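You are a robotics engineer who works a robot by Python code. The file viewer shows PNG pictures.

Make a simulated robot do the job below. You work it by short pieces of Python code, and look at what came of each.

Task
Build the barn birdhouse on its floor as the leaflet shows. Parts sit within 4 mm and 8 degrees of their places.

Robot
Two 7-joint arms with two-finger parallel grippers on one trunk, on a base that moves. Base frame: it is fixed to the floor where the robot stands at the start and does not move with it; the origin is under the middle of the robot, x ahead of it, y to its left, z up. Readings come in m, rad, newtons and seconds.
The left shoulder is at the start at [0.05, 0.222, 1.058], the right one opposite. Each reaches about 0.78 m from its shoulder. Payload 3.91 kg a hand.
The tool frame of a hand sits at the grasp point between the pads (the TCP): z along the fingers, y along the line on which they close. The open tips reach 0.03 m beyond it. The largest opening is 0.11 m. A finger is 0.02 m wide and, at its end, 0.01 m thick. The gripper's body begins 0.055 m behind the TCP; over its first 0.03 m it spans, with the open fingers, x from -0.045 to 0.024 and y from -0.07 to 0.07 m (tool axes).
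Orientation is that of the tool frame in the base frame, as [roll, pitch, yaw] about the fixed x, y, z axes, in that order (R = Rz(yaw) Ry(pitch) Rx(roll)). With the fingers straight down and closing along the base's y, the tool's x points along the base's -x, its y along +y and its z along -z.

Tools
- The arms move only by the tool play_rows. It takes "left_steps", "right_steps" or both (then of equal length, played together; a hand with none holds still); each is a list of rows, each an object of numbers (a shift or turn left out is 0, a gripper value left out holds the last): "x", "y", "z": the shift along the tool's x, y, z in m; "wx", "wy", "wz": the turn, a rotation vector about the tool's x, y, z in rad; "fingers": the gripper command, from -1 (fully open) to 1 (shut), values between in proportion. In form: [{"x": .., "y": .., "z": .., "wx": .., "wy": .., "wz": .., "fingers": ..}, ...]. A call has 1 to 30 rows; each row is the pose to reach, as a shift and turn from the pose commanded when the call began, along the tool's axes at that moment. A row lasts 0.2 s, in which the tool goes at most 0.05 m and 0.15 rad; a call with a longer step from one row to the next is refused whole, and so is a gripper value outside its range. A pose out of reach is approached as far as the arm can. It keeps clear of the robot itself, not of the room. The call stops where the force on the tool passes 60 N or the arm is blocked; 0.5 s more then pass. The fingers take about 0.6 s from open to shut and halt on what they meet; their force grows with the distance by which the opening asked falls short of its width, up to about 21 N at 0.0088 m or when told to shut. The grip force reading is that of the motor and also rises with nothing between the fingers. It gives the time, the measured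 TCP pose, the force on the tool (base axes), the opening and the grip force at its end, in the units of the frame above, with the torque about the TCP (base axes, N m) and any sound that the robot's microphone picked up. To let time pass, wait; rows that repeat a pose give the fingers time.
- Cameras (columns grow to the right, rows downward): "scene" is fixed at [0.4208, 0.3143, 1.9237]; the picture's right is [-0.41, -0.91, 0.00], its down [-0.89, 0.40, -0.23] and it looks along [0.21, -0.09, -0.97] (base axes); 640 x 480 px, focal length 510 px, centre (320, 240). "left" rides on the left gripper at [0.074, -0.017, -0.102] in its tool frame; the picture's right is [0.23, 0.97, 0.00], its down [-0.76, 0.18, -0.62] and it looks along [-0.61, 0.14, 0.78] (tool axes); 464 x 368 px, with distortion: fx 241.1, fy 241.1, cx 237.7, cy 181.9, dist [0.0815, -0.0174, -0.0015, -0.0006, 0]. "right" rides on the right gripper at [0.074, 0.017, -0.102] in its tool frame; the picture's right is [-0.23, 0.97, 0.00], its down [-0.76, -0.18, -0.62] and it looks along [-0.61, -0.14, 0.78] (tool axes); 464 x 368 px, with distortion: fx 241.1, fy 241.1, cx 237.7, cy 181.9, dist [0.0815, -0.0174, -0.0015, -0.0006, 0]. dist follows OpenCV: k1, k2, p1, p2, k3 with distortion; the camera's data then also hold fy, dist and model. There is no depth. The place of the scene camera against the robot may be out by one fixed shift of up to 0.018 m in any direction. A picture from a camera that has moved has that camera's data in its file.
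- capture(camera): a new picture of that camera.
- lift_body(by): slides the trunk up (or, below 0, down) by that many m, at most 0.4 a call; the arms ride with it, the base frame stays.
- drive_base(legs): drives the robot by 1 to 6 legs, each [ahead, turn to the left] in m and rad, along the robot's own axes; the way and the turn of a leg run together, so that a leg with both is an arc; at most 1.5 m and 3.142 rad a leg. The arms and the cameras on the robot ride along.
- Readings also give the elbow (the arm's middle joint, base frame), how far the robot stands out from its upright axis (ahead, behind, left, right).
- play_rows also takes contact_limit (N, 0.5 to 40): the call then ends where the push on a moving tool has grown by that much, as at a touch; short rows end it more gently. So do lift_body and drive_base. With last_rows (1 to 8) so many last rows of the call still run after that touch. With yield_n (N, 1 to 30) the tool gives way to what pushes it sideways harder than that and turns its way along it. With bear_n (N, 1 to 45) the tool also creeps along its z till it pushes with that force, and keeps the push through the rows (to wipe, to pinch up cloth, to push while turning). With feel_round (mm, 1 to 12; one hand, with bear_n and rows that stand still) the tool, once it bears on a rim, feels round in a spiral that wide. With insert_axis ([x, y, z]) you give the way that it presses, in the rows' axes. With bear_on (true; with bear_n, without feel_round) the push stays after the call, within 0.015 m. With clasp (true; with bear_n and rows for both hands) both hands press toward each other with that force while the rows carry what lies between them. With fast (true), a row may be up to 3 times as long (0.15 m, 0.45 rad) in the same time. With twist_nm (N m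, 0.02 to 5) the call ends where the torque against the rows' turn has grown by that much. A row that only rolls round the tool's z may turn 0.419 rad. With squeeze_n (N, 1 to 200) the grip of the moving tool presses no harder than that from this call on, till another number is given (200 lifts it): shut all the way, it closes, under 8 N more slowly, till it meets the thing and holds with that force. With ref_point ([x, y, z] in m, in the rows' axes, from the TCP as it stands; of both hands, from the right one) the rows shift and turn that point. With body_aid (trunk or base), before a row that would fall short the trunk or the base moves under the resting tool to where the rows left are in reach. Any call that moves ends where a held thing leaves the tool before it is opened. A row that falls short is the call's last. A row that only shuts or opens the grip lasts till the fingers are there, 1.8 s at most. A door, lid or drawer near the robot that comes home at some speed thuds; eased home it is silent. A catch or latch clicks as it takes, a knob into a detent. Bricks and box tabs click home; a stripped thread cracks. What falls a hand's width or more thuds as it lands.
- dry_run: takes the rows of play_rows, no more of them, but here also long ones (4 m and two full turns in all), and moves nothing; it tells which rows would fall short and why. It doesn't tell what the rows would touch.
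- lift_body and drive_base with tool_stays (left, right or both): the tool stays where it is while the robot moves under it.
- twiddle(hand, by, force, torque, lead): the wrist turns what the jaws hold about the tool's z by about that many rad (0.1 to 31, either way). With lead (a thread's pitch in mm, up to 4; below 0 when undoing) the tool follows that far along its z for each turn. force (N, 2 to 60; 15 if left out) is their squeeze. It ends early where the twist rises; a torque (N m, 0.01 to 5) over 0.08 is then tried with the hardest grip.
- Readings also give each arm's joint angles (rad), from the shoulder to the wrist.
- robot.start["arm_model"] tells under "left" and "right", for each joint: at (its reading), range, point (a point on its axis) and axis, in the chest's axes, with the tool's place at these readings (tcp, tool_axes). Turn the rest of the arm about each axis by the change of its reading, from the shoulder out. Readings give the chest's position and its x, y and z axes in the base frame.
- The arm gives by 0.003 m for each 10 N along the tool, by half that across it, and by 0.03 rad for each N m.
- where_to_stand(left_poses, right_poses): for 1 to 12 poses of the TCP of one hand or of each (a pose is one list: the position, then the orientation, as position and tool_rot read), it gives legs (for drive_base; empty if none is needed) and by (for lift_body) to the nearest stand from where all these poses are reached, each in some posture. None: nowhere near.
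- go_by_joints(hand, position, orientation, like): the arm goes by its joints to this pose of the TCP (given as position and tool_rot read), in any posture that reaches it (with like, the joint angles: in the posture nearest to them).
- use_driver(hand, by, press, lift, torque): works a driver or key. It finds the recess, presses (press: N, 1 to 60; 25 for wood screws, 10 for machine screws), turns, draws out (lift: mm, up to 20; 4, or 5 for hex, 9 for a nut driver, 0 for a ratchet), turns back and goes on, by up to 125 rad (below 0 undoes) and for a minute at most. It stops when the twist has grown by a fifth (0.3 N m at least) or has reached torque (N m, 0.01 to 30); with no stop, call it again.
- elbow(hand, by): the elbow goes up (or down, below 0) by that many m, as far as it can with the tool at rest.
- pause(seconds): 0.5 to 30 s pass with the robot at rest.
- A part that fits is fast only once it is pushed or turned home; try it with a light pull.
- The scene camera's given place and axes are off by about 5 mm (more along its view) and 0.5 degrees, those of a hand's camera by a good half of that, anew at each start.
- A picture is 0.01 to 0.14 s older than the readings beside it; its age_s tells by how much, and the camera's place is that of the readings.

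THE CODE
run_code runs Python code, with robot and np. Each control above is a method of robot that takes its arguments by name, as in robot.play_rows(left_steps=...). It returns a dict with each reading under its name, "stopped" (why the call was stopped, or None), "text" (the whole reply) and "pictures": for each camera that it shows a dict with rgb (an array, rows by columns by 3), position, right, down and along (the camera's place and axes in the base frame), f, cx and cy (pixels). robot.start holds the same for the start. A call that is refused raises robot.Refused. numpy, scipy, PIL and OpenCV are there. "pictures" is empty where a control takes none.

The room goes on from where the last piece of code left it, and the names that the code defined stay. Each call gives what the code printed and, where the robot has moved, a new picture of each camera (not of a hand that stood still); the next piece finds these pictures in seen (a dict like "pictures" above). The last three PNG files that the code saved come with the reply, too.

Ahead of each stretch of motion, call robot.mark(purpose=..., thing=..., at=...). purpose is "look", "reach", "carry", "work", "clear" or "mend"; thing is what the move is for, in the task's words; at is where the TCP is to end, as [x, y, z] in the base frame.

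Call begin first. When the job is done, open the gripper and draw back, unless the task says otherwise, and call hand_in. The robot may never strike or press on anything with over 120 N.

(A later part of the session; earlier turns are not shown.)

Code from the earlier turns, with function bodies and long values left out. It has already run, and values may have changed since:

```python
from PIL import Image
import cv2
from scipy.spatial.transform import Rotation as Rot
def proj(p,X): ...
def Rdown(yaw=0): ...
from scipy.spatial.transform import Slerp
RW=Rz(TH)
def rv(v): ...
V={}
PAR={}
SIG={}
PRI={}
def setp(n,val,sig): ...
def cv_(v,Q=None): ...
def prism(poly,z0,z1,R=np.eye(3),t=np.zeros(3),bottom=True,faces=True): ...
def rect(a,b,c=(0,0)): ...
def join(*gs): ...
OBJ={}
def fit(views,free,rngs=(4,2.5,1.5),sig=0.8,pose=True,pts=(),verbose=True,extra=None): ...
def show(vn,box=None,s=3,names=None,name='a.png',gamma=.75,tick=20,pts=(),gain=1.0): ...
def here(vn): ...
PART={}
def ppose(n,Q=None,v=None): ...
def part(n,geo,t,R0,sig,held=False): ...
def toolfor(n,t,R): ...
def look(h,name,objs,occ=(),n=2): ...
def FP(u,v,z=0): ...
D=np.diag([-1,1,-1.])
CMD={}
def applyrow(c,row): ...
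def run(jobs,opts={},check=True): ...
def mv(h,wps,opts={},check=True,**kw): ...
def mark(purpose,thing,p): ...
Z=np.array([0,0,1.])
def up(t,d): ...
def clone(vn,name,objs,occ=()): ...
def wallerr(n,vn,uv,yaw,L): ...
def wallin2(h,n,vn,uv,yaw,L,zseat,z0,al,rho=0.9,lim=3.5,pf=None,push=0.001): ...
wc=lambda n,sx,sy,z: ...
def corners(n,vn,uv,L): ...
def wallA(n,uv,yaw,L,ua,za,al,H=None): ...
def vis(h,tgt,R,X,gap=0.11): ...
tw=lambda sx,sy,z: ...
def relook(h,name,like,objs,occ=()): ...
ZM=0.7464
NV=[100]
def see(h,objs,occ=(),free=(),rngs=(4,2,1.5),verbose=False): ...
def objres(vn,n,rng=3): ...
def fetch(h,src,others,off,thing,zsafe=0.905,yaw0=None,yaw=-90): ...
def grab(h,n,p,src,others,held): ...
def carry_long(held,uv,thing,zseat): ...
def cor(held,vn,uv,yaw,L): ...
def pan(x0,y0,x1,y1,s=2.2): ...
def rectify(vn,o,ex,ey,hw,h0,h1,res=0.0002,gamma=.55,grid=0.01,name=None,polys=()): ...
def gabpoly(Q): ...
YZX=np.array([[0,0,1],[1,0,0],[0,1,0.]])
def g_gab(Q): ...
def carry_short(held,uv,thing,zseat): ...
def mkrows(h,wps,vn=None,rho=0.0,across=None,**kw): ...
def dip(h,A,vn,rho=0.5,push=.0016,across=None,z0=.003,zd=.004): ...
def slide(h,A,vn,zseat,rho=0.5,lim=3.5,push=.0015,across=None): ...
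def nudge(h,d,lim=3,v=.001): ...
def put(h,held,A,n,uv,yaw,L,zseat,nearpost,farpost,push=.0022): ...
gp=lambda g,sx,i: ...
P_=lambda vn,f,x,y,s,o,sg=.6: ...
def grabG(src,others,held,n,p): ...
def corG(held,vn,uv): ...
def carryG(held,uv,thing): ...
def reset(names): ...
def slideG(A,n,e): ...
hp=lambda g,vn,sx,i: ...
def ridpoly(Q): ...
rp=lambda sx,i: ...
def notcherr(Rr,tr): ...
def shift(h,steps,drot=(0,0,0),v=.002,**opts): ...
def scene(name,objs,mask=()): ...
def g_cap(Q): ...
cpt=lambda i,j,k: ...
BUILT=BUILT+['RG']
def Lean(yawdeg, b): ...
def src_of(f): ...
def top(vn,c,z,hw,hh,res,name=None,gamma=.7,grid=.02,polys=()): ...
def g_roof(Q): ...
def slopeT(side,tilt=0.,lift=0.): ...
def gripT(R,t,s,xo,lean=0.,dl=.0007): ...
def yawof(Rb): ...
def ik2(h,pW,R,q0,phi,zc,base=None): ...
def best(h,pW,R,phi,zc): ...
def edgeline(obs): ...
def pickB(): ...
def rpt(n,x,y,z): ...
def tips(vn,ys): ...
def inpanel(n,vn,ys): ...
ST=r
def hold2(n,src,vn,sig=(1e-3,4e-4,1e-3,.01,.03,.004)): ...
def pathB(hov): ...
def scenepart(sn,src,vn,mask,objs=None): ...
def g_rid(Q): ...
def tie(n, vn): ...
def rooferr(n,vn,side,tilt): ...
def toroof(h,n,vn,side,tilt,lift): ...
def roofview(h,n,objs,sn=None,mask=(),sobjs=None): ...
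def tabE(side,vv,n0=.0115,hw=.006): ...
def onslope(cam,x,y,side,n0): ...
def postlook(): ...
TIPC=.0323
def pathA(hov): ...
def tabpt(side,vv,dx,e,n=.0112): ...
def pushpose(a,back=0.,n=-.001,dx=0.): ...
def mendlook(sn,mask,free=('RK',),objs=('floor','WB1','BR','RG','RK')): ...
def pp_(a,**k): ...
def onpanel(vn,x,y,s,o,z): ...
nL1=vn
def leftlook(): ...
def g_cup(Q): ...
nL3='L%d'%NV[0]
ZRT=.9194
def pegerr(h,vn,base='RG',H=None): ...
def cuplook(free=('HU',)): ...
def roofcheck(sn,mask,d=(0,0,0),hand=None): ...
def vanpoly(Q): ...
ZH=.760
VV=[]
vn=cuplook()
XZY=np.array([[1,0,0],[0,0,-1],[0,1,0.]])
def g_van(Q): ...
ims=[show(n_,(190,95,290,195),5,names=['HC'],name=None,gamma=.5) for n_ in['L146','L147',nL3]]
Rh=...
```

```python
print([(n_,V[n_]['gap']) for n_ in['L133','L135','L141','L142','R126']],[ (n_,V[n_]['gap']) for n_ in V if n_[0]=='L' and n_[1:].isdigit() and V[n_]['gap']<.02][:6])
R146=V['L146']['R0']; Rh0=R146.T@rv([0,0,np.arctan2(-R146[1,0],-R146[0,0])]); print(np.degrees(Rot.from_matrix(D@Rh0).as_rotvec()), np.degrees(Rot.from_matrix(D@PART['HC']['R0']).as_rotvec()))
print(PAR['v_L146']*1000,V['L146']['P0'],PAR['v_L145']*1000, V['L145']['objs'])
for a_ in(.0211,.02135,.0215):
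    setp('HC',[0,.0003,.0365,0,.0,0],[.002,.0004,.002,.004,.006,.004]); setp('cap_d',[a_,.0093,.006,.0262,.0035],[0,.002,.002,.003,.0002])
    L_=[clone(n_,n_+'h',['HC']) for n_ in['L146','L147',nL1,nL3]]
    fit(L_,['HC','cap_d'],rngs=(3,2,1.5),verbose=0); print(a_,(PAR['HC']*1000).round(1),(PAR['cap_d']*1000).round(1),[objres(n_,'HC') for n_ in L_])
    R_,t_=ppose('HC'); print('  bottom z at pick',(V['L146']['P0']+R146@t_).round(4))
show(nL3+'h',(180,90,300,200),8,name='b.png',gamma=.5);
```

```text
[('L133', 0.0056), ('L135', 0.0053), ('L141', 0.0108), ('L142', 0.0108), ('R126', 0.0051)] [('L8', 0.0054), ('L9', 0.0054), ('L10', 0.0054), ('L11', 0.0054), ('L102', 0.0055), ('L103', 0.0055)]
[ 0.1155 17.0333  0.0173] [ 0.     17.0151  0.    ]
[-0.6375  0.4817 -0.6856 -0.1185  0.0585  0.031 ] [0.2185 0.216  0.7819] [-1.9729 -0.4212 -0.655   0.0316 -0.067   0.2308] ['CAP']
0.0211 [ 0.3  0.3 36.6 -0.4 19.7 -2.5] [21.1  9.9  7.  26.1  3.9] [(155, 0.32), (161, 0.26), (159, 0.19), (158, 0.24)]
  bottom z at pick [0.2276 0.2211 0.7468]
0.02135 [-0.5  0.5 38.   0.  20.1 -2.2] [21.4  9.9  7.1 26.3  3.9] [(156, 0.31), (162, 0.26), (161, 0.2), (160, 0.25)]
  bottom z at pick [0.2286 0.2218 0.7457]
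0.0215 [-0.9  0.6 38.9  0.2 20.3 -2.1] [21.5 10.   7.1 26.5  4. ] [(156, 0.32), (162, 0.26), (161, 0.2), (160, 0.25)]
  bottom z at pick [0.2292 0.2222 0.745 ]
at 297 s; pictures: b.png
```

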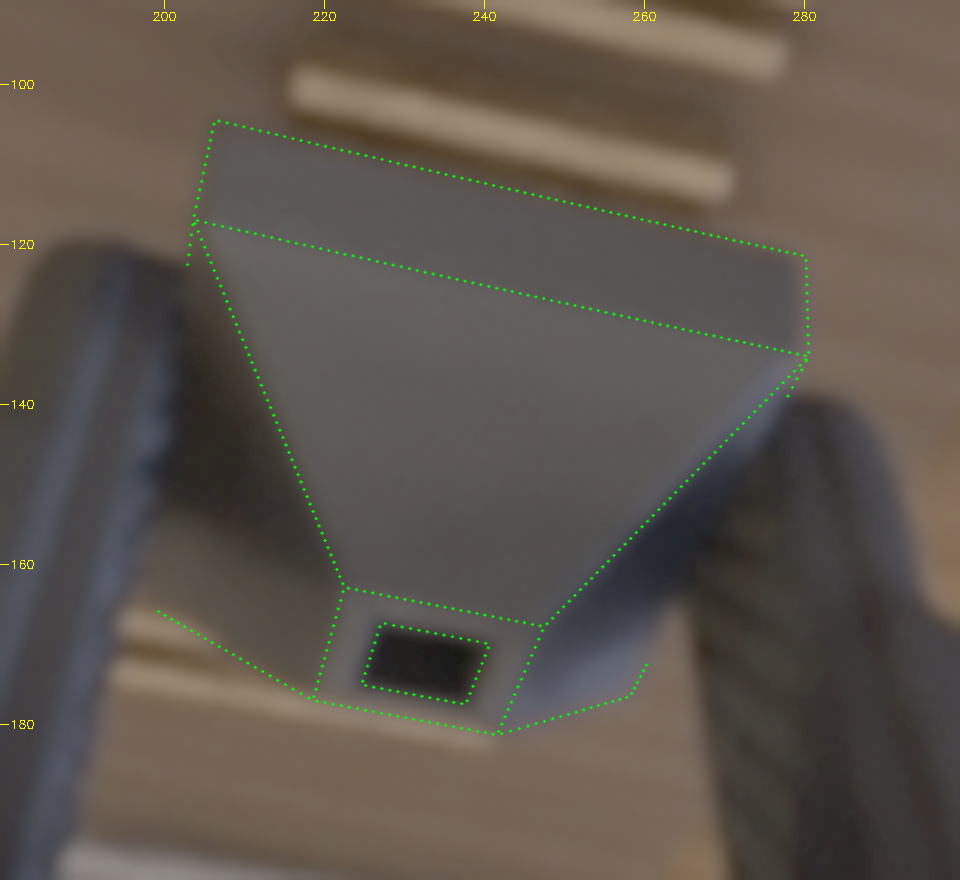

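```python
setp('HC',[0,.0003,.0365,0,.0,0],[.002,.0004,.002,.004,.006,.004]); setp('cap_d',[.02115,.0099,.007,.0261,.0039],[0,.002,.002,.003,.0002])
fit(L_,['HC','cap_d'],rngs=(3,2,1.5),verbose=0); PRI['HC']=PAR['HC'].copy(); SIG['HC'][:]=[.0005,.0003,.0005,.003,.006,.003]
Ru,tu=ppose('HU',PAR,V[vn]); part('CP',g_cup,[tu[0],tu[1],ZRT],rv([0,0,.002]),[.0015,.0015,.0003,.005,.01,.02])
if 'CP' not in BUILT: BUILT.append('CP')
ZCT=ZRT+PAR['cup_d'][1]
Rv_,tv=ppose('VA'); RV_=Rdown(.008); pV=np.array([tv[0],tv[1]+.0002,.7705+TIPC])
pC,RCt=toolfor('HC',[tu[0],tu[1],ZCT],rv([0,0,.002])); print(pC,yawof(RCt))
c,Rc=CMD['right']; mark('clear','cupola',up(c,.05))
mv('right',[(up(c,.032),RW@Rc)],pre=[(None,None,.040),(None,None,.040)],v=.014,ease=False)
mark('reach','vane',pV)
c,Rc=CMD['right']; Rm=RW@Slerp([0,1],Rot.from_matrix([Rc,RW.T@RV_]))([.08,.7]).as_matrix()
jr=mkrows('right',[(c+[.005,-.03,.015],Rm[0]),(np.array([.075,-.23,.96]),Rm[1],.022),(up(pV,.07),RV_),(up(pV,.034),RV_)],v=[.03,.04,.04,.018],rad=[.015,.05,.02])
cl,Rl=CMD['left']
jl=mkrows('left',[(cl+[.01,-.04,.06],RCt),(up(pC,.055)+[0,.03,0],RCt),(up(pC,.033),RCt)],v=[.025,.03,.012],rad=[.03,.02])
k=max(0,len(jr[0])-len(jl[0])); z0={k_:0. for k_ in jl[0][0]}
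jl=([z0]*k+jl[0],[jl[1][0]]*k+jl[1])
for i in range(max(len(jr[0]),len(jl[0]))):
    a=applyrow(CMD['right'],jr[0][min(i,len(jr[0])-1)])[0]; b=applyrow(CMD['left'],jl[0][min(i,len(jl[0])-1)])[0]; print(a.round(3),b.round(3),round(np.linalg.norm(a-b),3))
print(jl[0][0],robot.dry_run(right_steps=jr[0])['text'],robot.dry_run(left_steps=jl[0])['text'])
```

```text
[-0.0208  0.0092  0.9825] -0.04637846499348351
right t 298.4 W [  -9.7    9.7 1004.9] yaw -89.8 F [0.4 0.4 0. ] gap 0.04 0.1 q [ 2.09  0.75 -1.8   1.92 -1.18  1.57 -0.02]
   err [-1.1 -0.9  1.3] [ 0.7 -3.3  0.3] rows 5
[-0.006 -0.005  1.012] [-0.07   0.225  0.935] 0.251
[ 0.002 -0.034  1.015] [-0.07   0.225  0.935] 0.281
[ 0.013 -0.063  1.007] [-0.068  0.217  0.946] 0.298
[ 0.023 -0.091  0.999] [-0.065  0.205  0.965] 0.31
[ 0.034 -0.121  0.99 ] [-0.061  0.191  0.983] 0.326
[ 0.045 -0.149  0.983] [-0.056  0.171  0.998] 0.336
[ 0.055 -0.177  0.975] [-0.049  0.146  1.006] 0.341
[ 0.066 -0.205  0.965] [-0.043  0.12   1.014] 0.346
[ 0.075 -0.229  0.951] [-0.036  0.095  1.021] 0.349
[ 0.083 -0.25   0.931] [-0.029  0.069  1.029] 0.352
[ 0.09  -0.267  0.907] [-0.022  0.043  1.034] 0.353
[ 0.097 -0.284  0.882] [-0.021  0.031  1.03 ] 0.367
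[ 0.099 -0.29   0.862] [-0.021  0.021  1.024] 0.372
[ 0.099 -0.291  0.844] [-0.021  0.013  1.018] 0.37
[ 0.099 -0.291  0.837] [-0.021  0.009  1.015] 0.369
{'x': 0.0, 'y': 0.0, 'z': 0.0, 'wx': 0.0, 'wy': 0.0, 'wz': 0.0} every row is in reach left hand would fall short: row 11, 12, 13, 14, 15 (row 11: the arm would meet the other arm; short by 0.013 m and 0.0 rad; no clear posture reaches the last pose from here; it does with the base 0.1 m ahead and 0.0 to the left; it does with the tool turned by [0.227, -0.122, 0.052] rad about the base axes; with body_aid the robot looks for a place from which the rows are in reach)
at 298 s; pictures: scene, right
```

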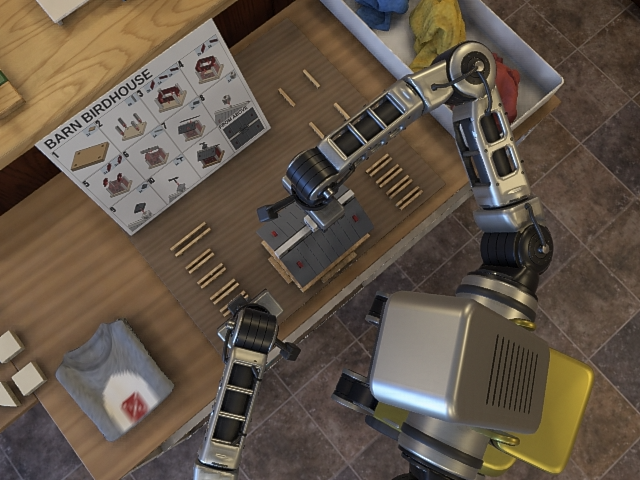

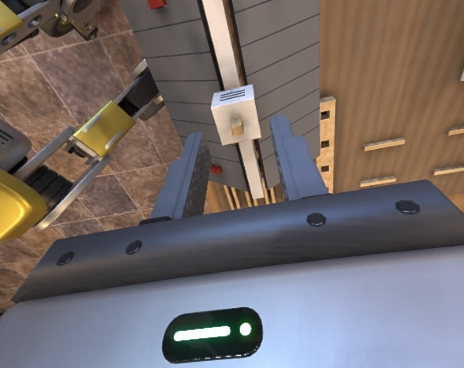

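```python
NV[0]+=1; vn='R%d'%NV[0]; look('right',vn,['RG','RF','RK','CP'],n=4); setp('v_'+vn,[0,-.0003,-.0005,0,0,0],[.001,.001,.0007]+[.0015]*3); nU6=vn
roofcheck('S29',[[(255,200),(286,160),(330,135),(345,185),(348,218),(326,232),(300,205),(278,224),(256,224)]],(0,0,0),vn); fit([vn],['CP'],rngs=(2,1.5))
show(vn,(100,0,400,230),3.8,name='a.png')
run({'right':jr,'left':jl})
vr=see('right',['VA'],['holder'],verbose=True); nV1=vr
show(vr,(150,30,330,200),5,name='b.png',gamma=.6)
NV[0]+=1; vl='L%d'%NV[0]; look('left',vl,['RG','RF','RK','CP','HC'],n=8); nC4=vl; setp('v_'+vl,[.0005,-.0015,-.003,0,0,0],[.0015]*3+[.002]*3)
show(vl,(60,0,420,230),3.2,name='c.png',gamma=.5);
```

```text
{'S29': (209, 0.19), 'R187': (603, 0.14)}
  RG [-11.3   9.1 887.4  -0.1  55.6   2. ] +- [0.1 0.4 0.3 2.  4.  1.6]
  RF [-47.7   9.2 880.7  -2.6   4.8   2.5] +- [0.1 0.1 0.3 1.8 2.4 1.9]
  RK [ 29.2   7.3 881.5  -0.8  -0.6   2. ] +- [0.1 0.3 0.3 1.9 2.7 1.8]
  v_R187 [ 1.6  0.9 -0.8  0.5  1.3  1.3] +- [0.1 0.1 0.3 1.2 1.2 1.3]
RF off W [-1.   0.6 -1.2] rot [-2.6  6.5  2.5]
RK off W [ 2.3 -1.4 -0.4] rot [-0.8 -0.6  2. ]
RG off [-1.4  0.5 -0.3]
{'R187': (605, 0.14)}
  CP [ -9.4   9.5 919.3   0.9  -2.   -3.5] +- [0.1 0.2 0.3 3.6 5.9 5.2]
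  v_R187 [ 1.5  0.9 -0.8  0.7  0.6  1.2] +- [0.1 0.2 0.2 1.3 1.  0.7]
right t 301.9 W [  99.8 -288.5  837.3] yaw 0.6 F [-0.   0.6  0.7] gap 0.0221 0.1 q [ 1.77  1.51 -1.94  1.73 -1.59  1.4  -2.5 ]
left t 301.9 W [ -21.     7.8 1015.2] yaw -0.0 F [-0.3  0.8  0.6] gap 0.0416 21.6 q [ 1.86 -0.16 -1.46  1.44  1.55 -1.55  1.19]
   err [0.3 2.4 0.5] [-1.6  3.   1.7] rows 15
   err [-0.1 -1.4 -0.3] [2.7 0.8 1.3] rows 15
{'R188': (53, 0.13)}
  v_R188 [-0.7 -0.2 -0.4 -0.1  0.1  0.4] +- [0.2 0.1 0.4 1.  1.  1. ]
at 302 s; pictures: scene, right, left, a.png, b.png, c.png
```

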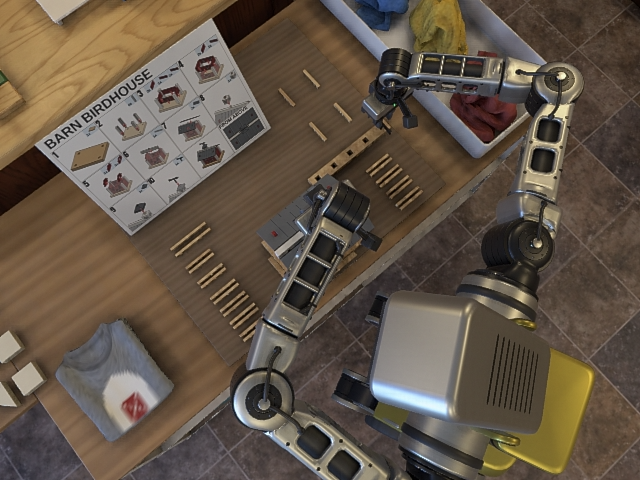

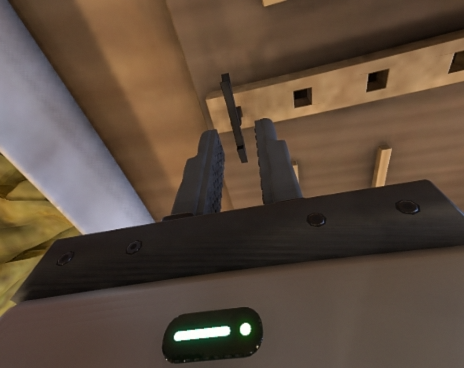

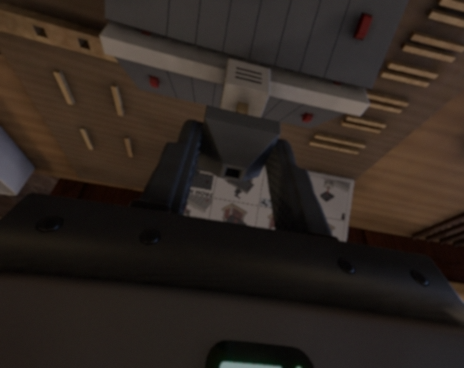

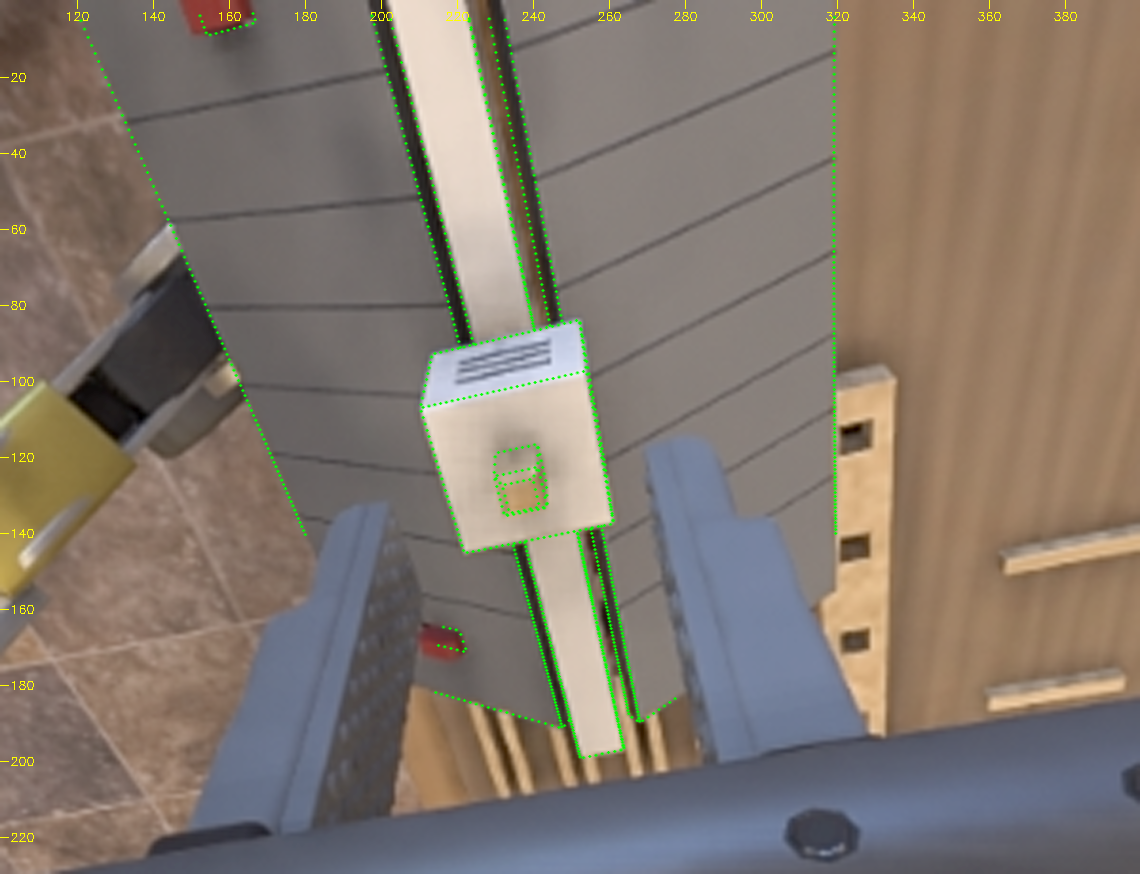

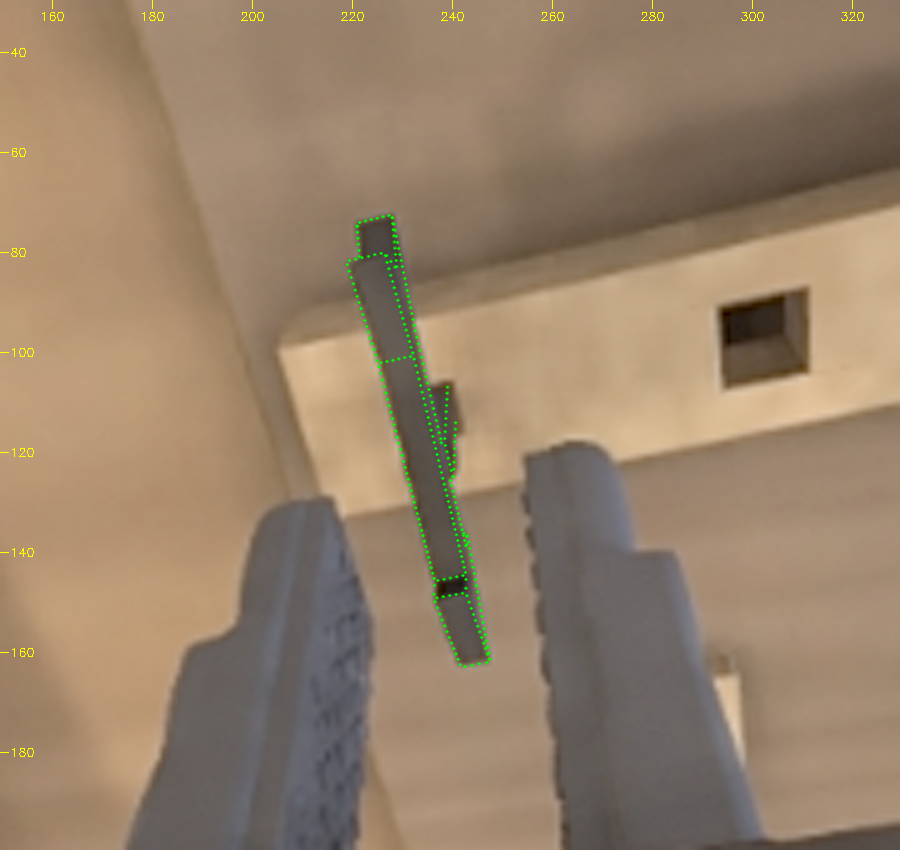

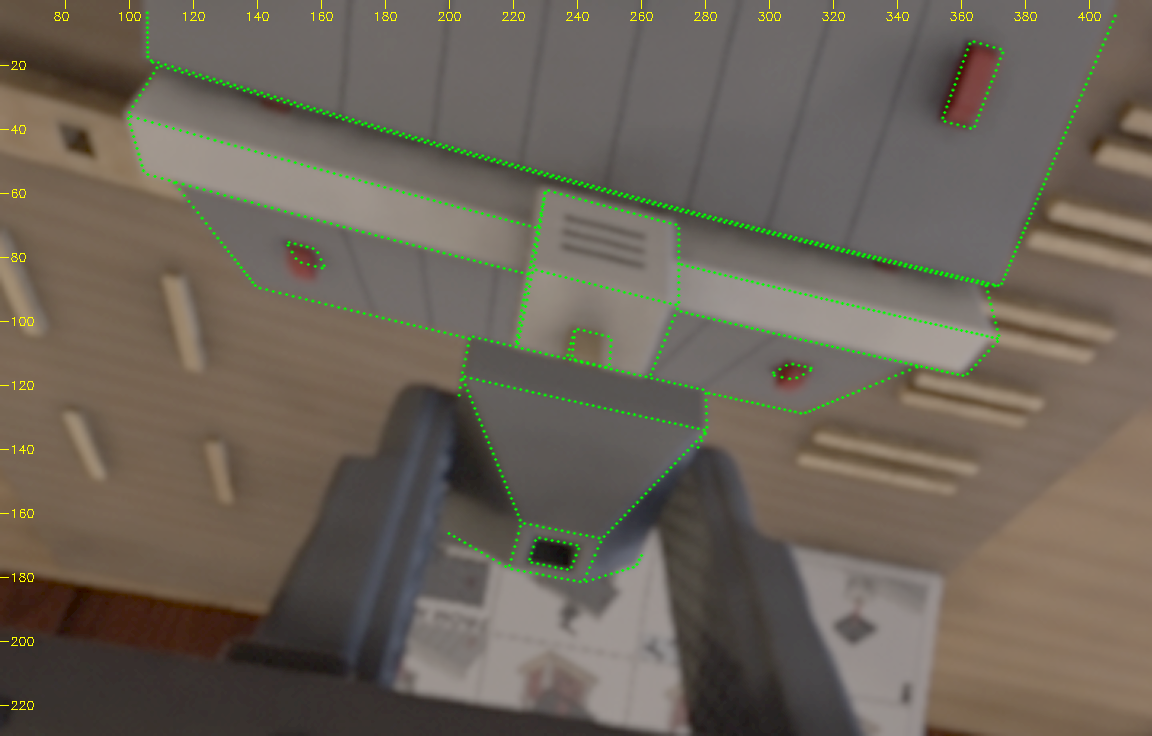

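```python
PAR['RG'][[0,2,4]]=[-.00955,.8877,0]; PRI['RG']=PAR['RG'].copy(); PRI['CP']=PAR['CP'].copy()
fit([vl],['HC'],rngs=(3,2,1.5),verbose=2)
e=pegerr('HC',vl,'CP',PAR['cup_d'][1])
show(vl,(190,40,300,140),9,name='c.png',gamma=.5);
t_,R_=here(vr); print('vane',(pV-t_)*1000)
```

```text
{'L189': (600, 0.18)}
  HC [-0.1  0.3 37.4  1.9 22.2 -2.6] +- [0.2 0.1 0.2 2.6 4.4 2.2]
  v_L189 [ 1.  -0.4 -2.3 -1.4  1.4 -2.9] +- [0.1 0.1 0.1 1.  1.2 0.9]
offset [ 1.37 -1.89 20.99] rot [-1.8  5.6 -0.3] base rot [ 0.9 -2.  -1.5]
vane [ -0.0789  -2.1422 -34.099 ]
at 302 s; pictures: c.png
```

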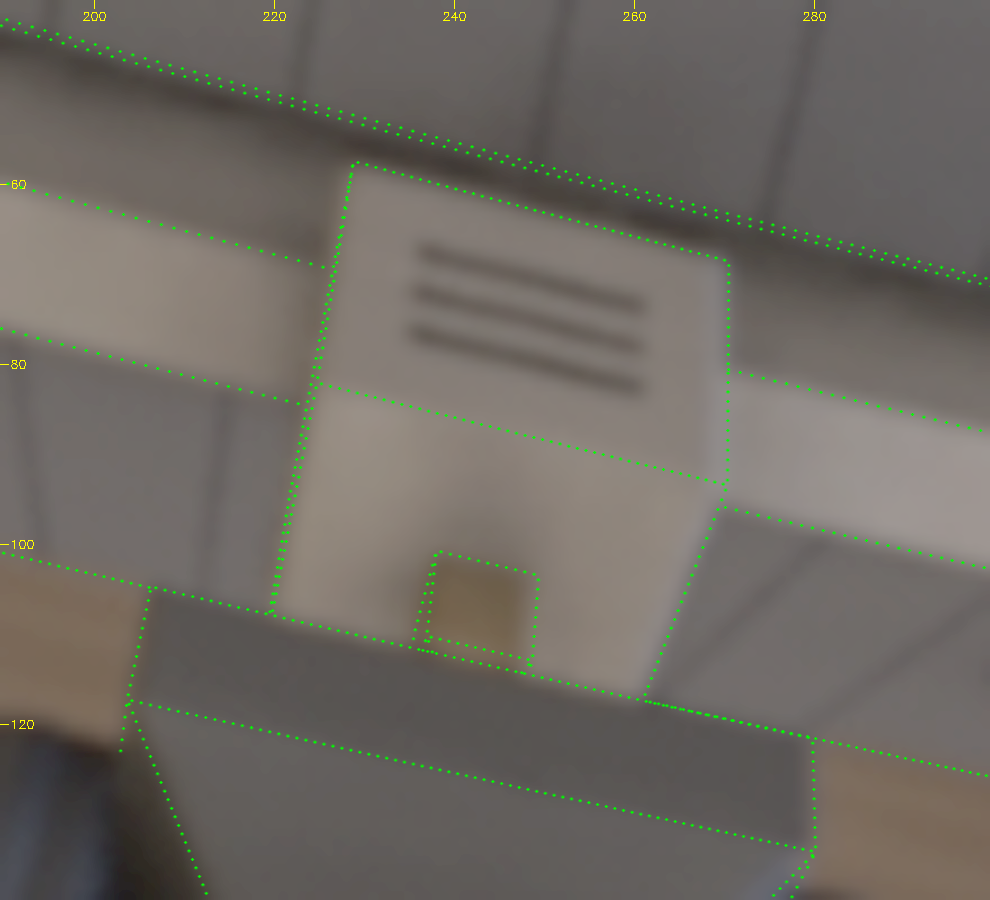

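```python
mark('carry','cap',pC)
cl,Rl=CMD['left']; jl=mkrows('left',[(cl+[-.0011,.0019,-.009],RW@Rl),(cl+[-.0011,.0019,-.016],RW@Rl)],v=.004,rad=0,ease=False)
c,Rc=CMD['right']; d=pV-t_; jr=mkrows('right',[(c+d+Z*.022,RW@Rc),(c+d,RW@Rc,.018)],v=[.012,.007],rad=0,ease=False)
run({'left':jl,'right':jr})
vr=see('right',['VA'],['holder'],verbose=True); nV2=vr; t_,R_=here(vr); print('vane',((pV-t_)*1000).round(1))
def caplook():
    NV[0]+=1; vl='L%d'%NV[0]; look('left',vl,['RG','RF','RK','CP','HC'],n=8); setp('v_'+vl,[.001,-.0006,-.0024,0,0,0],[.001]*3+[.002]*3)
    fit([vl],['HC'],rngs=(3,2,1.5),verbose=2); return vl
vl=caplook(); nC5=vl; e=pegerr('HC',vl,'CP',PAR['cup_d'][1])
show(vl,(150,40,340,200),5.5,name='c.png',gamma=.5); show(vr,(150,60,330,210),5,name='b.png',gamma=.6);
```

```text
left t 303.3 W [-22.3  10.  997.7] yaw 0.1 F [ 0.3  0.1 -1.2] gap 0.0416 21.3 q [ 1.83 -0.15 -1.48  1.48  1.52 -1.53  1.21]
right t 303.3 W [ 101.2 -292.1  802.9] yaw 0.6 F [ 0.7 -0.9  0.4] gap 0.018 0.0 q [ 1.69  1.5  -1.98  1.7  -1.6   1.28 -2.51]
   err [-0.4 -1.  -1.8] [0.8 0.8 2.7] rows 5
   err [1.8 1.  0.2] [ 5.6 -1.9  2.7] rows 5
{'R190': (68, 0.24)}
  v_R190 [-1.2  0.2 -1.1  0.   0.1  0.4] +- [0.4 0.1 0.5 1.  1.  0.9]
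vane [-1.1  1.3  1.8]
{'L191': (627, 0.21)}
  HC [ 0.1  0.3 37.1  1.2 23.  -1.9] +- [0.2 0.1 0.2 2.7 4.7 2.3]
  v_L191 [ 0.7 -1.5 -0.8 -0.5  0.8 -2.5] +- [0.1 0.1 0.1 0.9 1.2 0.9]
offset [-0.36 -0.26  5.47] rot [-1.   5.4 -0.1] base rot [ 0.9 -2.  -1.5]
at 303 s; pictures: scene, right, left, c.png, b.png
```

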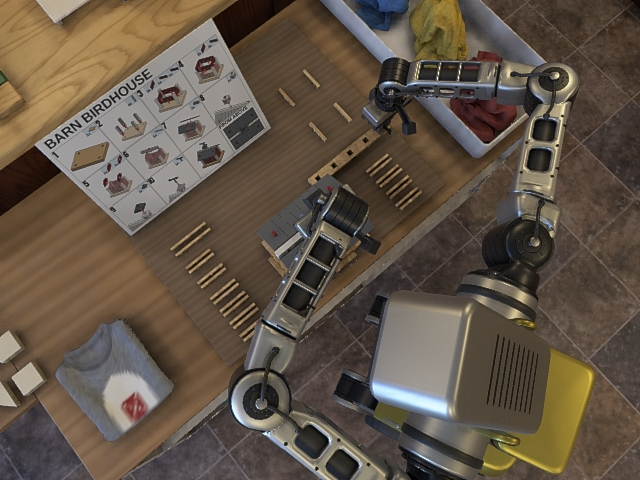

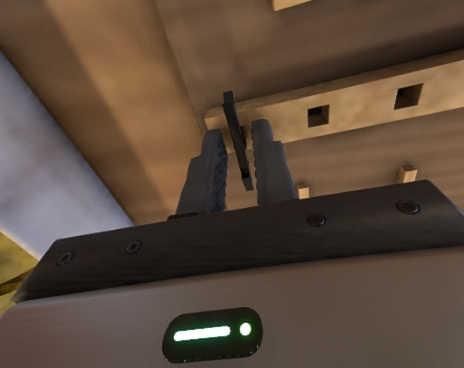

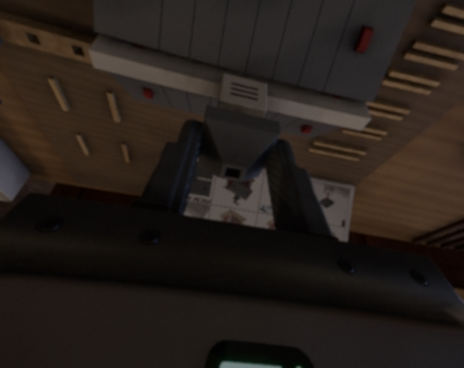

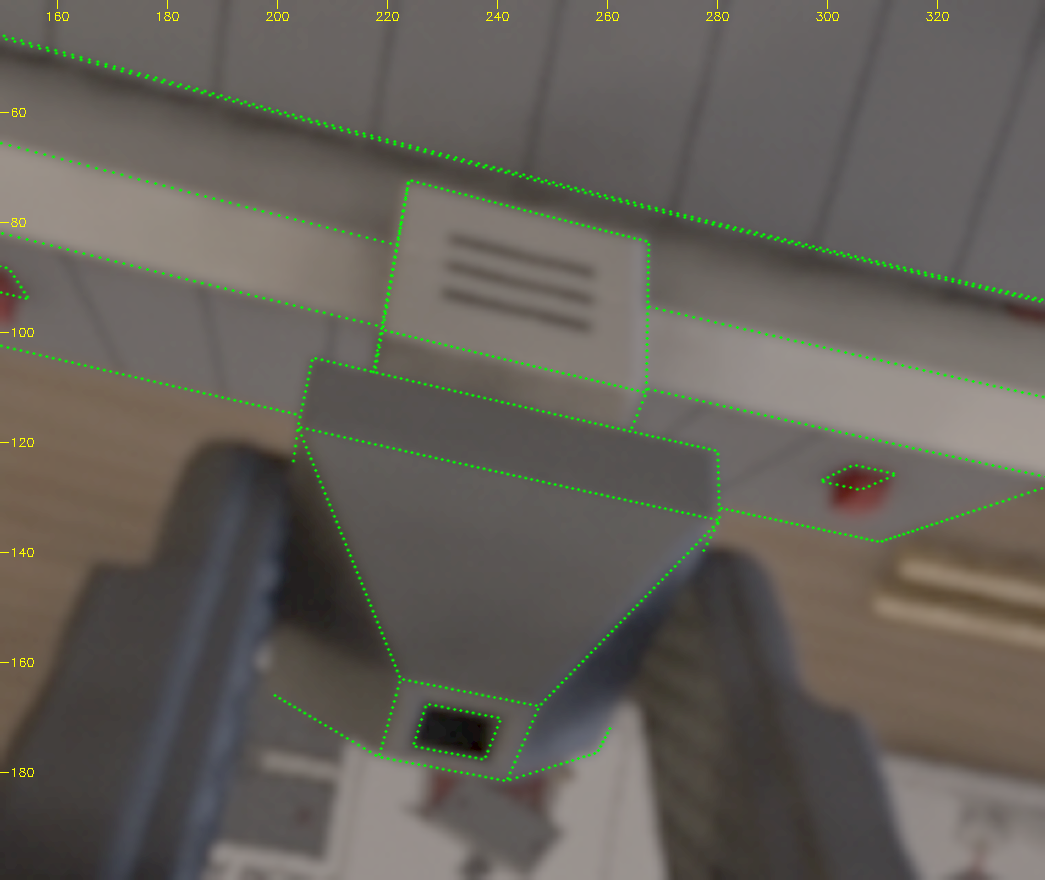

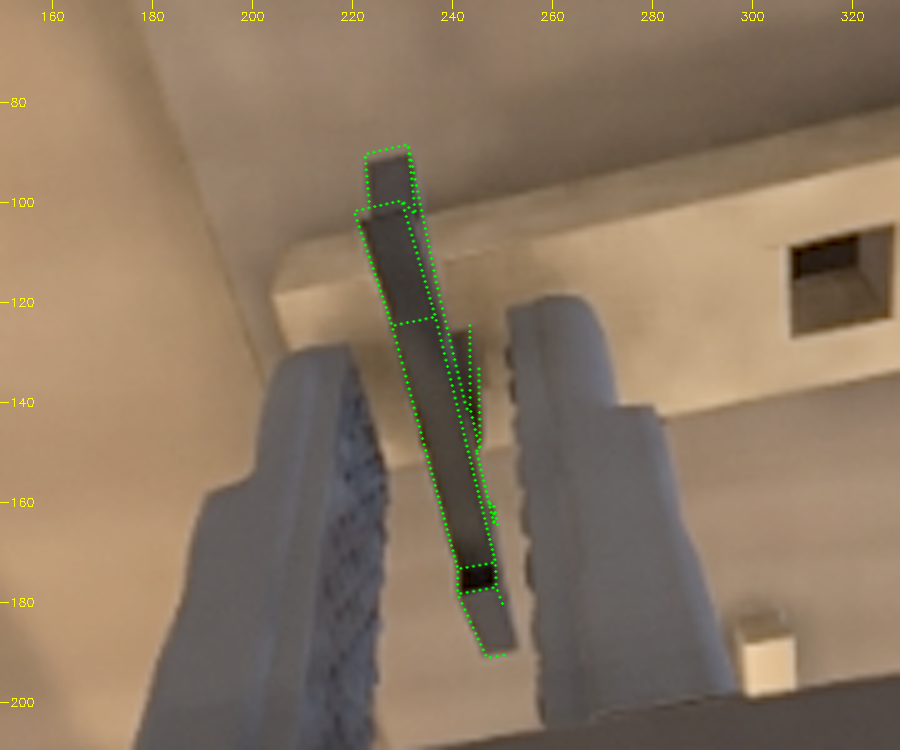

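```python
shift('left',[[.0003,.0003,-.003],[.0003,.0003,-.0138]],v=.002,contact_limit=2.5); print(ST['left_ft_torque'])
vl=caplook(); nC6=vl; e=pegerr('HC',vl,'CP',PAR['cup_d'][1])
show(vl,(150,40,340,200),5.5,name='c.png',gamma=.5);
```

```text
left t 305.0 W [-20.8  11.2 983.5] yaw -0.0 F [-0.1  0.6 -0.3] gap 0.0416 20.8 q [ 1.83 -0.14 -1.52  1.49  1.52 -1.49  1.22]
   err [ 0.8 -0.2 -2.2] [0.8 0.8 0.7] rows 7
[-0.01, 0.0, -0.06]
{'L192': (757, 0.38)}
  HC [-0.2  0.3 37.6  1.2 24.1 -2.1] +- [0.2 0.1 0.2 2.6 4.4 2.3]
  v_L192 [ 0.  -1.4 -2.4 -0.1  0.8  1.9] +- [0.1 0.1 0.1 0.9 1.3 0.9]
offset [ 0.08 -0.08 -9.46] rot [-0.8  6.4  3.5] base rot [ 0.9 -2.  -1.5]
at 305 s; pictures: scene, left, c.png
```

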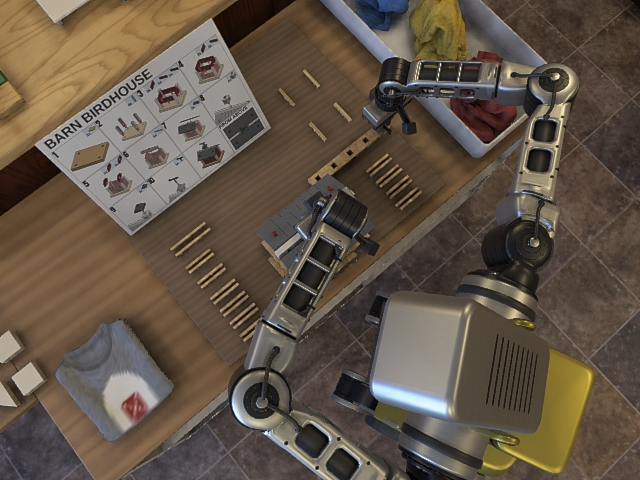

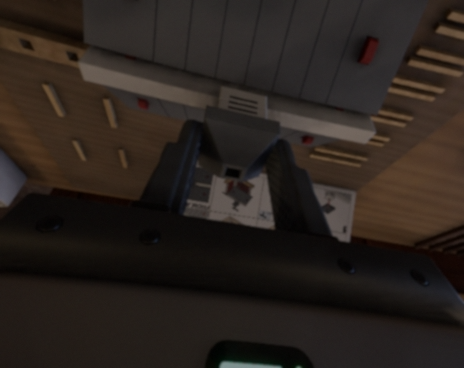

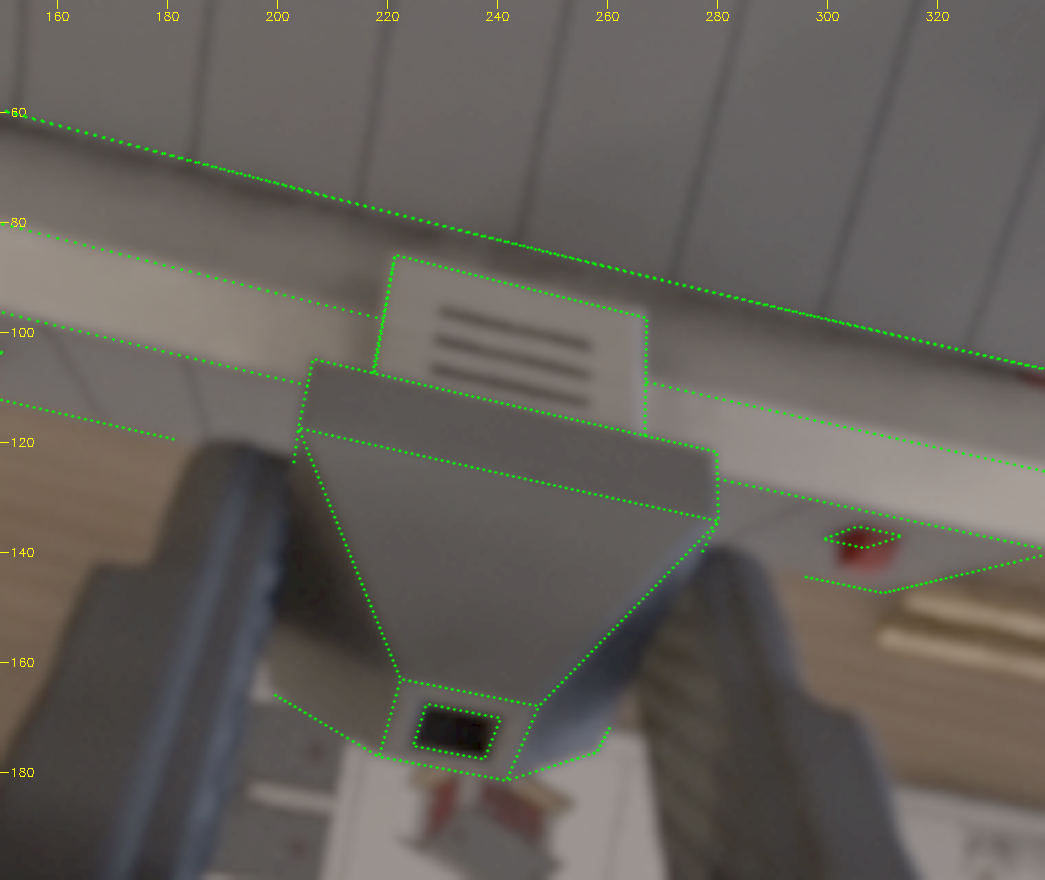

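```python
Rh,th_=ppose('HC',PAR,V[vl]); part('CA',g_cap,[PAR['CP'][0],PAR['CP'][1],ZCT],rv([0,0,.002]),[.0015,.0015,.001,.01,.01,.03])
if 'CA' not in BUILT: BUILT.append('CA')
pk_=np.array([-.115,.165,.965]); print(vis('left',pk_,Lean(-8,17),[FP(-.06,.085,0),FP(-.06,.085,.07),FP(-.06,-.085,0),FP(-.06,-.085,.06),FP(0,0,.21)],.056))
mark('clear','cap',pk_)
cl,Rl=CMD['left']
jl=mkrows('left',[(cl+[-.008,0,.036],RW@Rl),(cl+[-.06,.07,.035],Lean(-4,17)),(pk_,Lean(-8,17))],pre=[(None,None,.054),(None,None,.054)],v=[.014,.035,.035],rad=[.012,.03])
c,Rc=CMD['right']; t_,R_=here(vr); a=c+np.array([0,(pV-t_)[1]*.8,0])
jr=mkrows('right',[],pre=[(a,None,.018),(a,None,.018),(a,None,0.),(a,None,0.)])
for row in jl[0]: print(applyrow(CMD['left'],row)[0].round(3),end=' ')
run({'left':jl,'right':jr})
vr=see('right',['VA'],['holder'],free=[],verbose=False); nV3=vr
R_,t_=ppose('VA'); tt,RR=here(vr); th_=RR.T@(t_-tt); th_[1]=0
part('HV',g_van,th_,D@np.eye(3),[.002,.0004,.002,.01,.04,.01],True); V[vr]['objs']=['HV']; fit([vr],['HV'],rngs=(3,2,1.5))
show(vr,(170,60,310,210),6,name='b.png',gamma=.6)
NV[0]+=1; vl='L%d'%NV[0]; look('left',vl,BUILT,n=8); nL4=vl; setp('v_'+vl,[.001,-.001,-.002,0,0,0],[.0015]*3+[.002]*3); show(vl,(0,0,300,220),3.8,name='c.png',gamma=.5);
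```

```text
[(181, 46, ''), (166, 85, ''), (14, 21, ''), (-24, 51, 'X'), (25, 243, 'X')]
[-0.022  0.011  0.986] [-0.022  0.011  0.986] [-0.023  0.011  0.994] [-0.026  0.011  1.007] [-0.032  0.015  1.02 ] [-0.053  0.043  1.021] [-0.073  0.071  1.02 ] [-0.089  0.1    1.008] [-0.1    0.127  0.99 ] [-0.111  0.154  0.972] [-0.115  0.165  0.965] left t 307.8 W [-117.4  162.2  963.1] yaw -7.8 F [-0.3  0.1 -0.5] gap 0.0535 0.1 q [ 1.73  0.49 -1.47  2.13  1.52 -1.5   1.09]
right t 307.8 W [ 100.6 -291.3  802.4] yaw 0.6 F [-0.3  0.2  0.5] gap 0.0064 20.9 q [ 1.69  1.49 -1.98  1.7  -1.6   1.28 -2.51]
   err [-2.4 -2.8 -1.9] [-4.5 -0.7  2.9] rows 11
   err [ 1.2  0.8 -0.3] [ 5.6 -1.9  2.7] rows 11
{'R193': (34, 0.17)}
  HV [  1.1   0.2  16.   -3.8 -18.6   4.8] +- [ 0.5  0.2  1.4  7.6 11.5  6.9]
  v_R193 [ 0. -0.  0.  0. -0.  0.] +- [0.7 0.7 0.7 1.  1.  1. ]
at 308 s; pictures: scene, right, left, b.png, c.png
```

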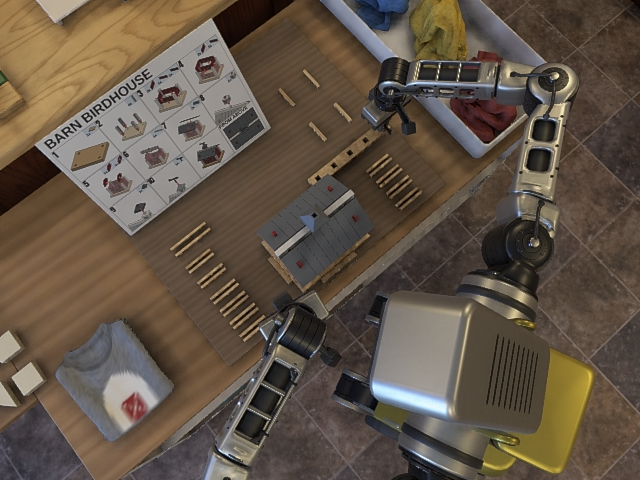

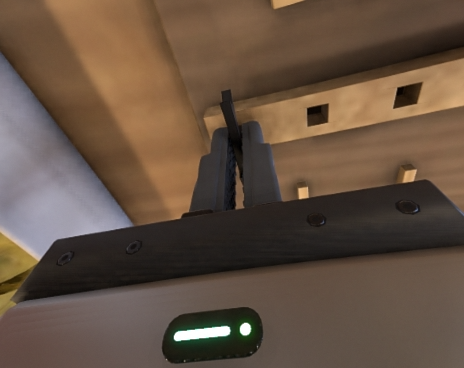

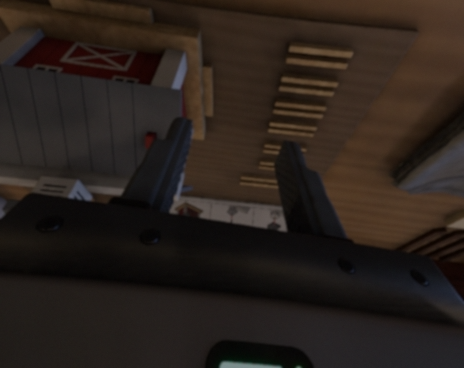

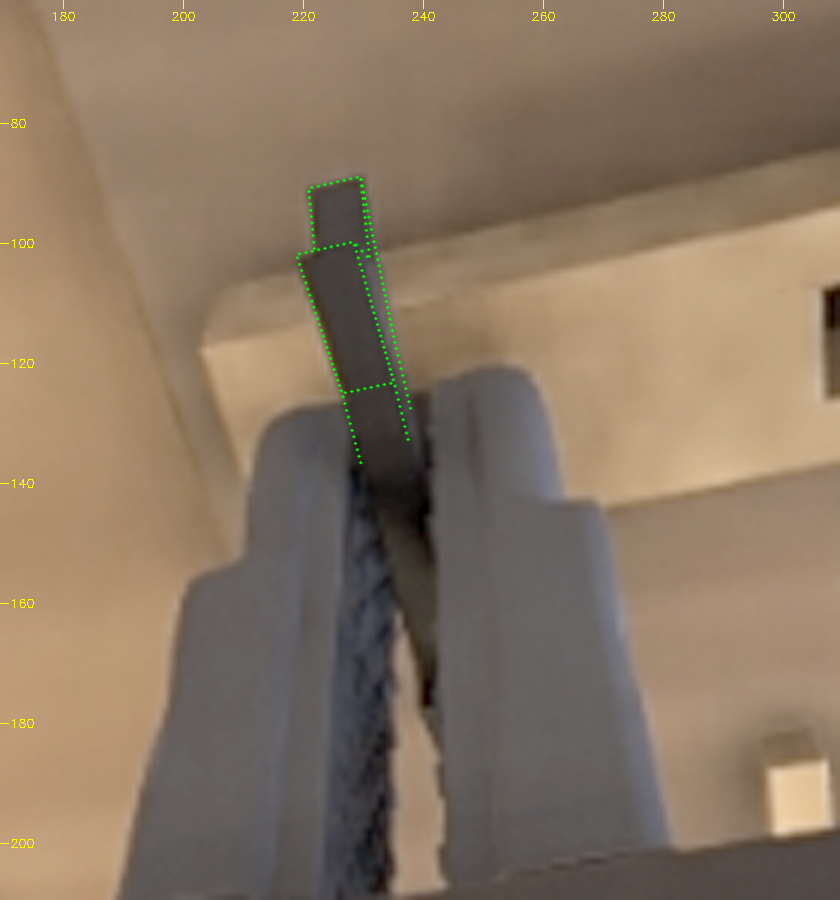

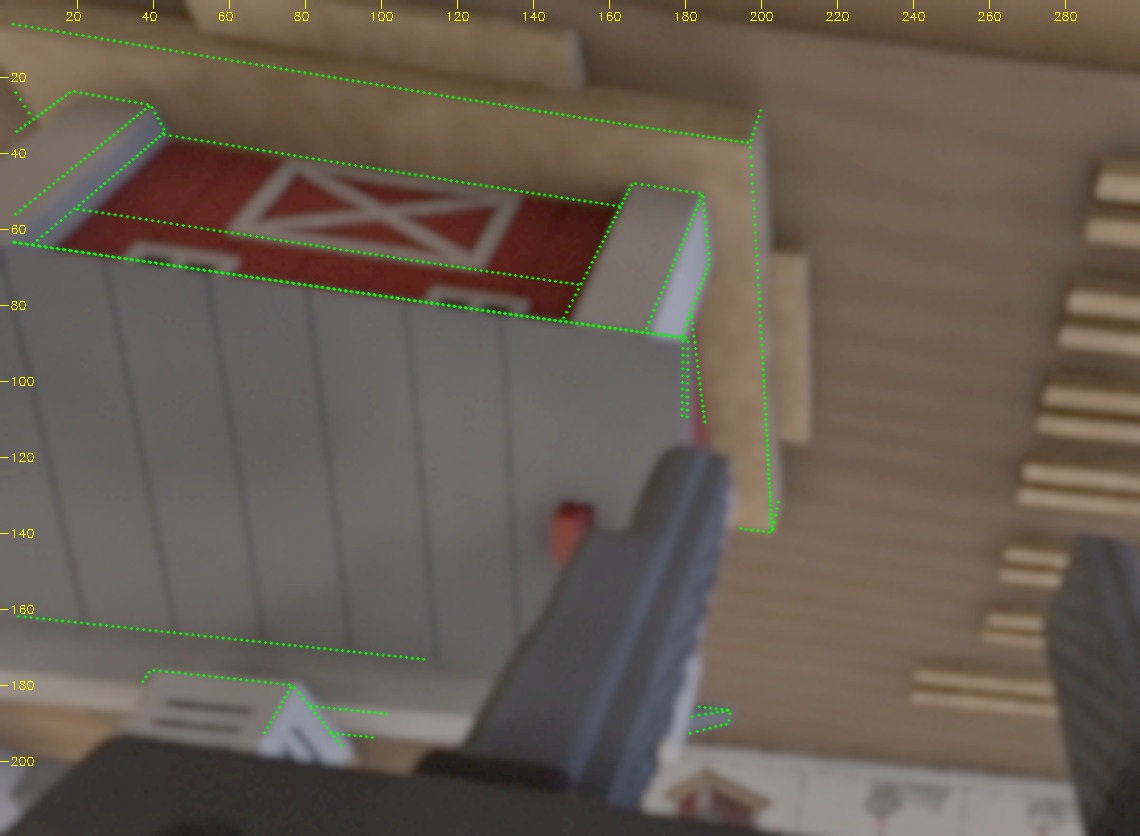

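```python
scene('S30',['floor','RG','RF','RK','CP','CA']); V['S30']['occ']=['GL','GR']
for k in('RG','RF','RK','CP'): PRI[k]=PAR[k].copy()
SIG['RG'][4]=.005
fit(['S30'],['RG','RF','RK','CP','CA'],rngs=(2,1.5),verbose=2)
ZAT=ZCT+PAR['cap_d'][3]; RVn=rv([0,0,-np.pi/2+.002])
Rh,th_=ppose('HV'); stem=np.array([0,0,-.038])
pVn,RVt=toolfor('HV',np.r_[PAR['CA'][:2],ZAT]-RVn@stem,RVn); print(pVn,yawof(RVt))
mark('carry','vane',up(pVn,-.01))
c,Rc=CMD['right']; Rm=RW@Slerp([0,1],Rot.from_matrix([Rc,RW.T@RVt]))([.62]).as_matrix()
job=mkrows('right',[(up(c,.045),RW@Rc),(np.array([.075,-.2,1.05]),Rm[0]),(up(pVn,.045)+[0,-.01,0],RVt),(up(pVn,.02),RVt)],v=[.012,.04,.04,.012],rad=[.012,.06,.018])
for row in job[0]: print(applyrow(CMD['right'],row)[0].round(3),end=' ')
run({'right':job})
NV[0]+=1; vn='R%d'%NV[0]; look('right',vn,['RG','RF','RK','CP','CA','HV'],n=5); setp('v_'+vn,[.0005,0,-.0005,0,0,0],[.001,.001,.0007]+[.0015]*3); nV4=vn
show(vn,(100,0,400,230),3.8,name='a.png'); show(vn,(200,70,280,150),12,name='b.png',names=[],gamma=.55);
```

```text
{'S30': (280, 0.17)}
  RG [-10.    9.  887.7  -0.1  -0.1   5.2] +- [0.5 0.8 0.3 2.  5.  6.4]
  RF [-48.1   9.1 880.6  -2.1   4.8   1.3] +- [0.3 0.2 0.3 2.  4.  4. ]
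  RK [ 28.5   7.2 881.5  -0.5  -0.3  -0.1] +- [0.4 0.2 0.3 2.  4.  5.1]
  CP [ -9.4   9.5 919.3   0.9  -2.   -3.5] +- [ 1.5  1.5  0.3  5.  10.  20. ]
  CA [-10.4   9.5 947.    0.5  -0.9   0.7] +- [ 0.5  0.4  1.   9.7  9.8 15.2]
[-0.0105  0.008   1.0274] -89.6138958655047
[ 0.099 -0.292  0.81 ] [ 0.099 -0.292  0.821] [ 0.099 -0.292  0.833] [ 0.099 -0.291  0.844] [ 0.097 -0.283  0.868] [ 0.094 -0.27   0.895] [ 0.09  -0.258  0.922] [ 0.087 -0.246  0.949] [ 0.084 -0.234  0.976] [ 0.081 -0.221  1.003] [ 0.076 -0.206  1.025] [ 0.068 -0.184  1.044] [ 0.054 -0.15   1.055] [ 0.039 -0.116  1.06 ] [ 0.023 -0.08   1.064] [ 0.008 -0.046  1.067] [-0.007 -0.01   1.07 ] [-0.01   0.002  1.062] [-0.011  0.006  1.052] [-0.011  0.008  1.047] right t 312.2 W [ -10.5    9.7 1048.6] yaw -89.5 F [-0.1 -0.1  0.8] gap 0.0064 20.9 q [ 2.15  0.74 -1.74  1.86 -1.1   1.65 -0.04]
   err [0.  1.7 1.2] [ 0.4 -4.4  1.4] rows 20
at 312 s; pictures: scene, right, a.png, b.png
```

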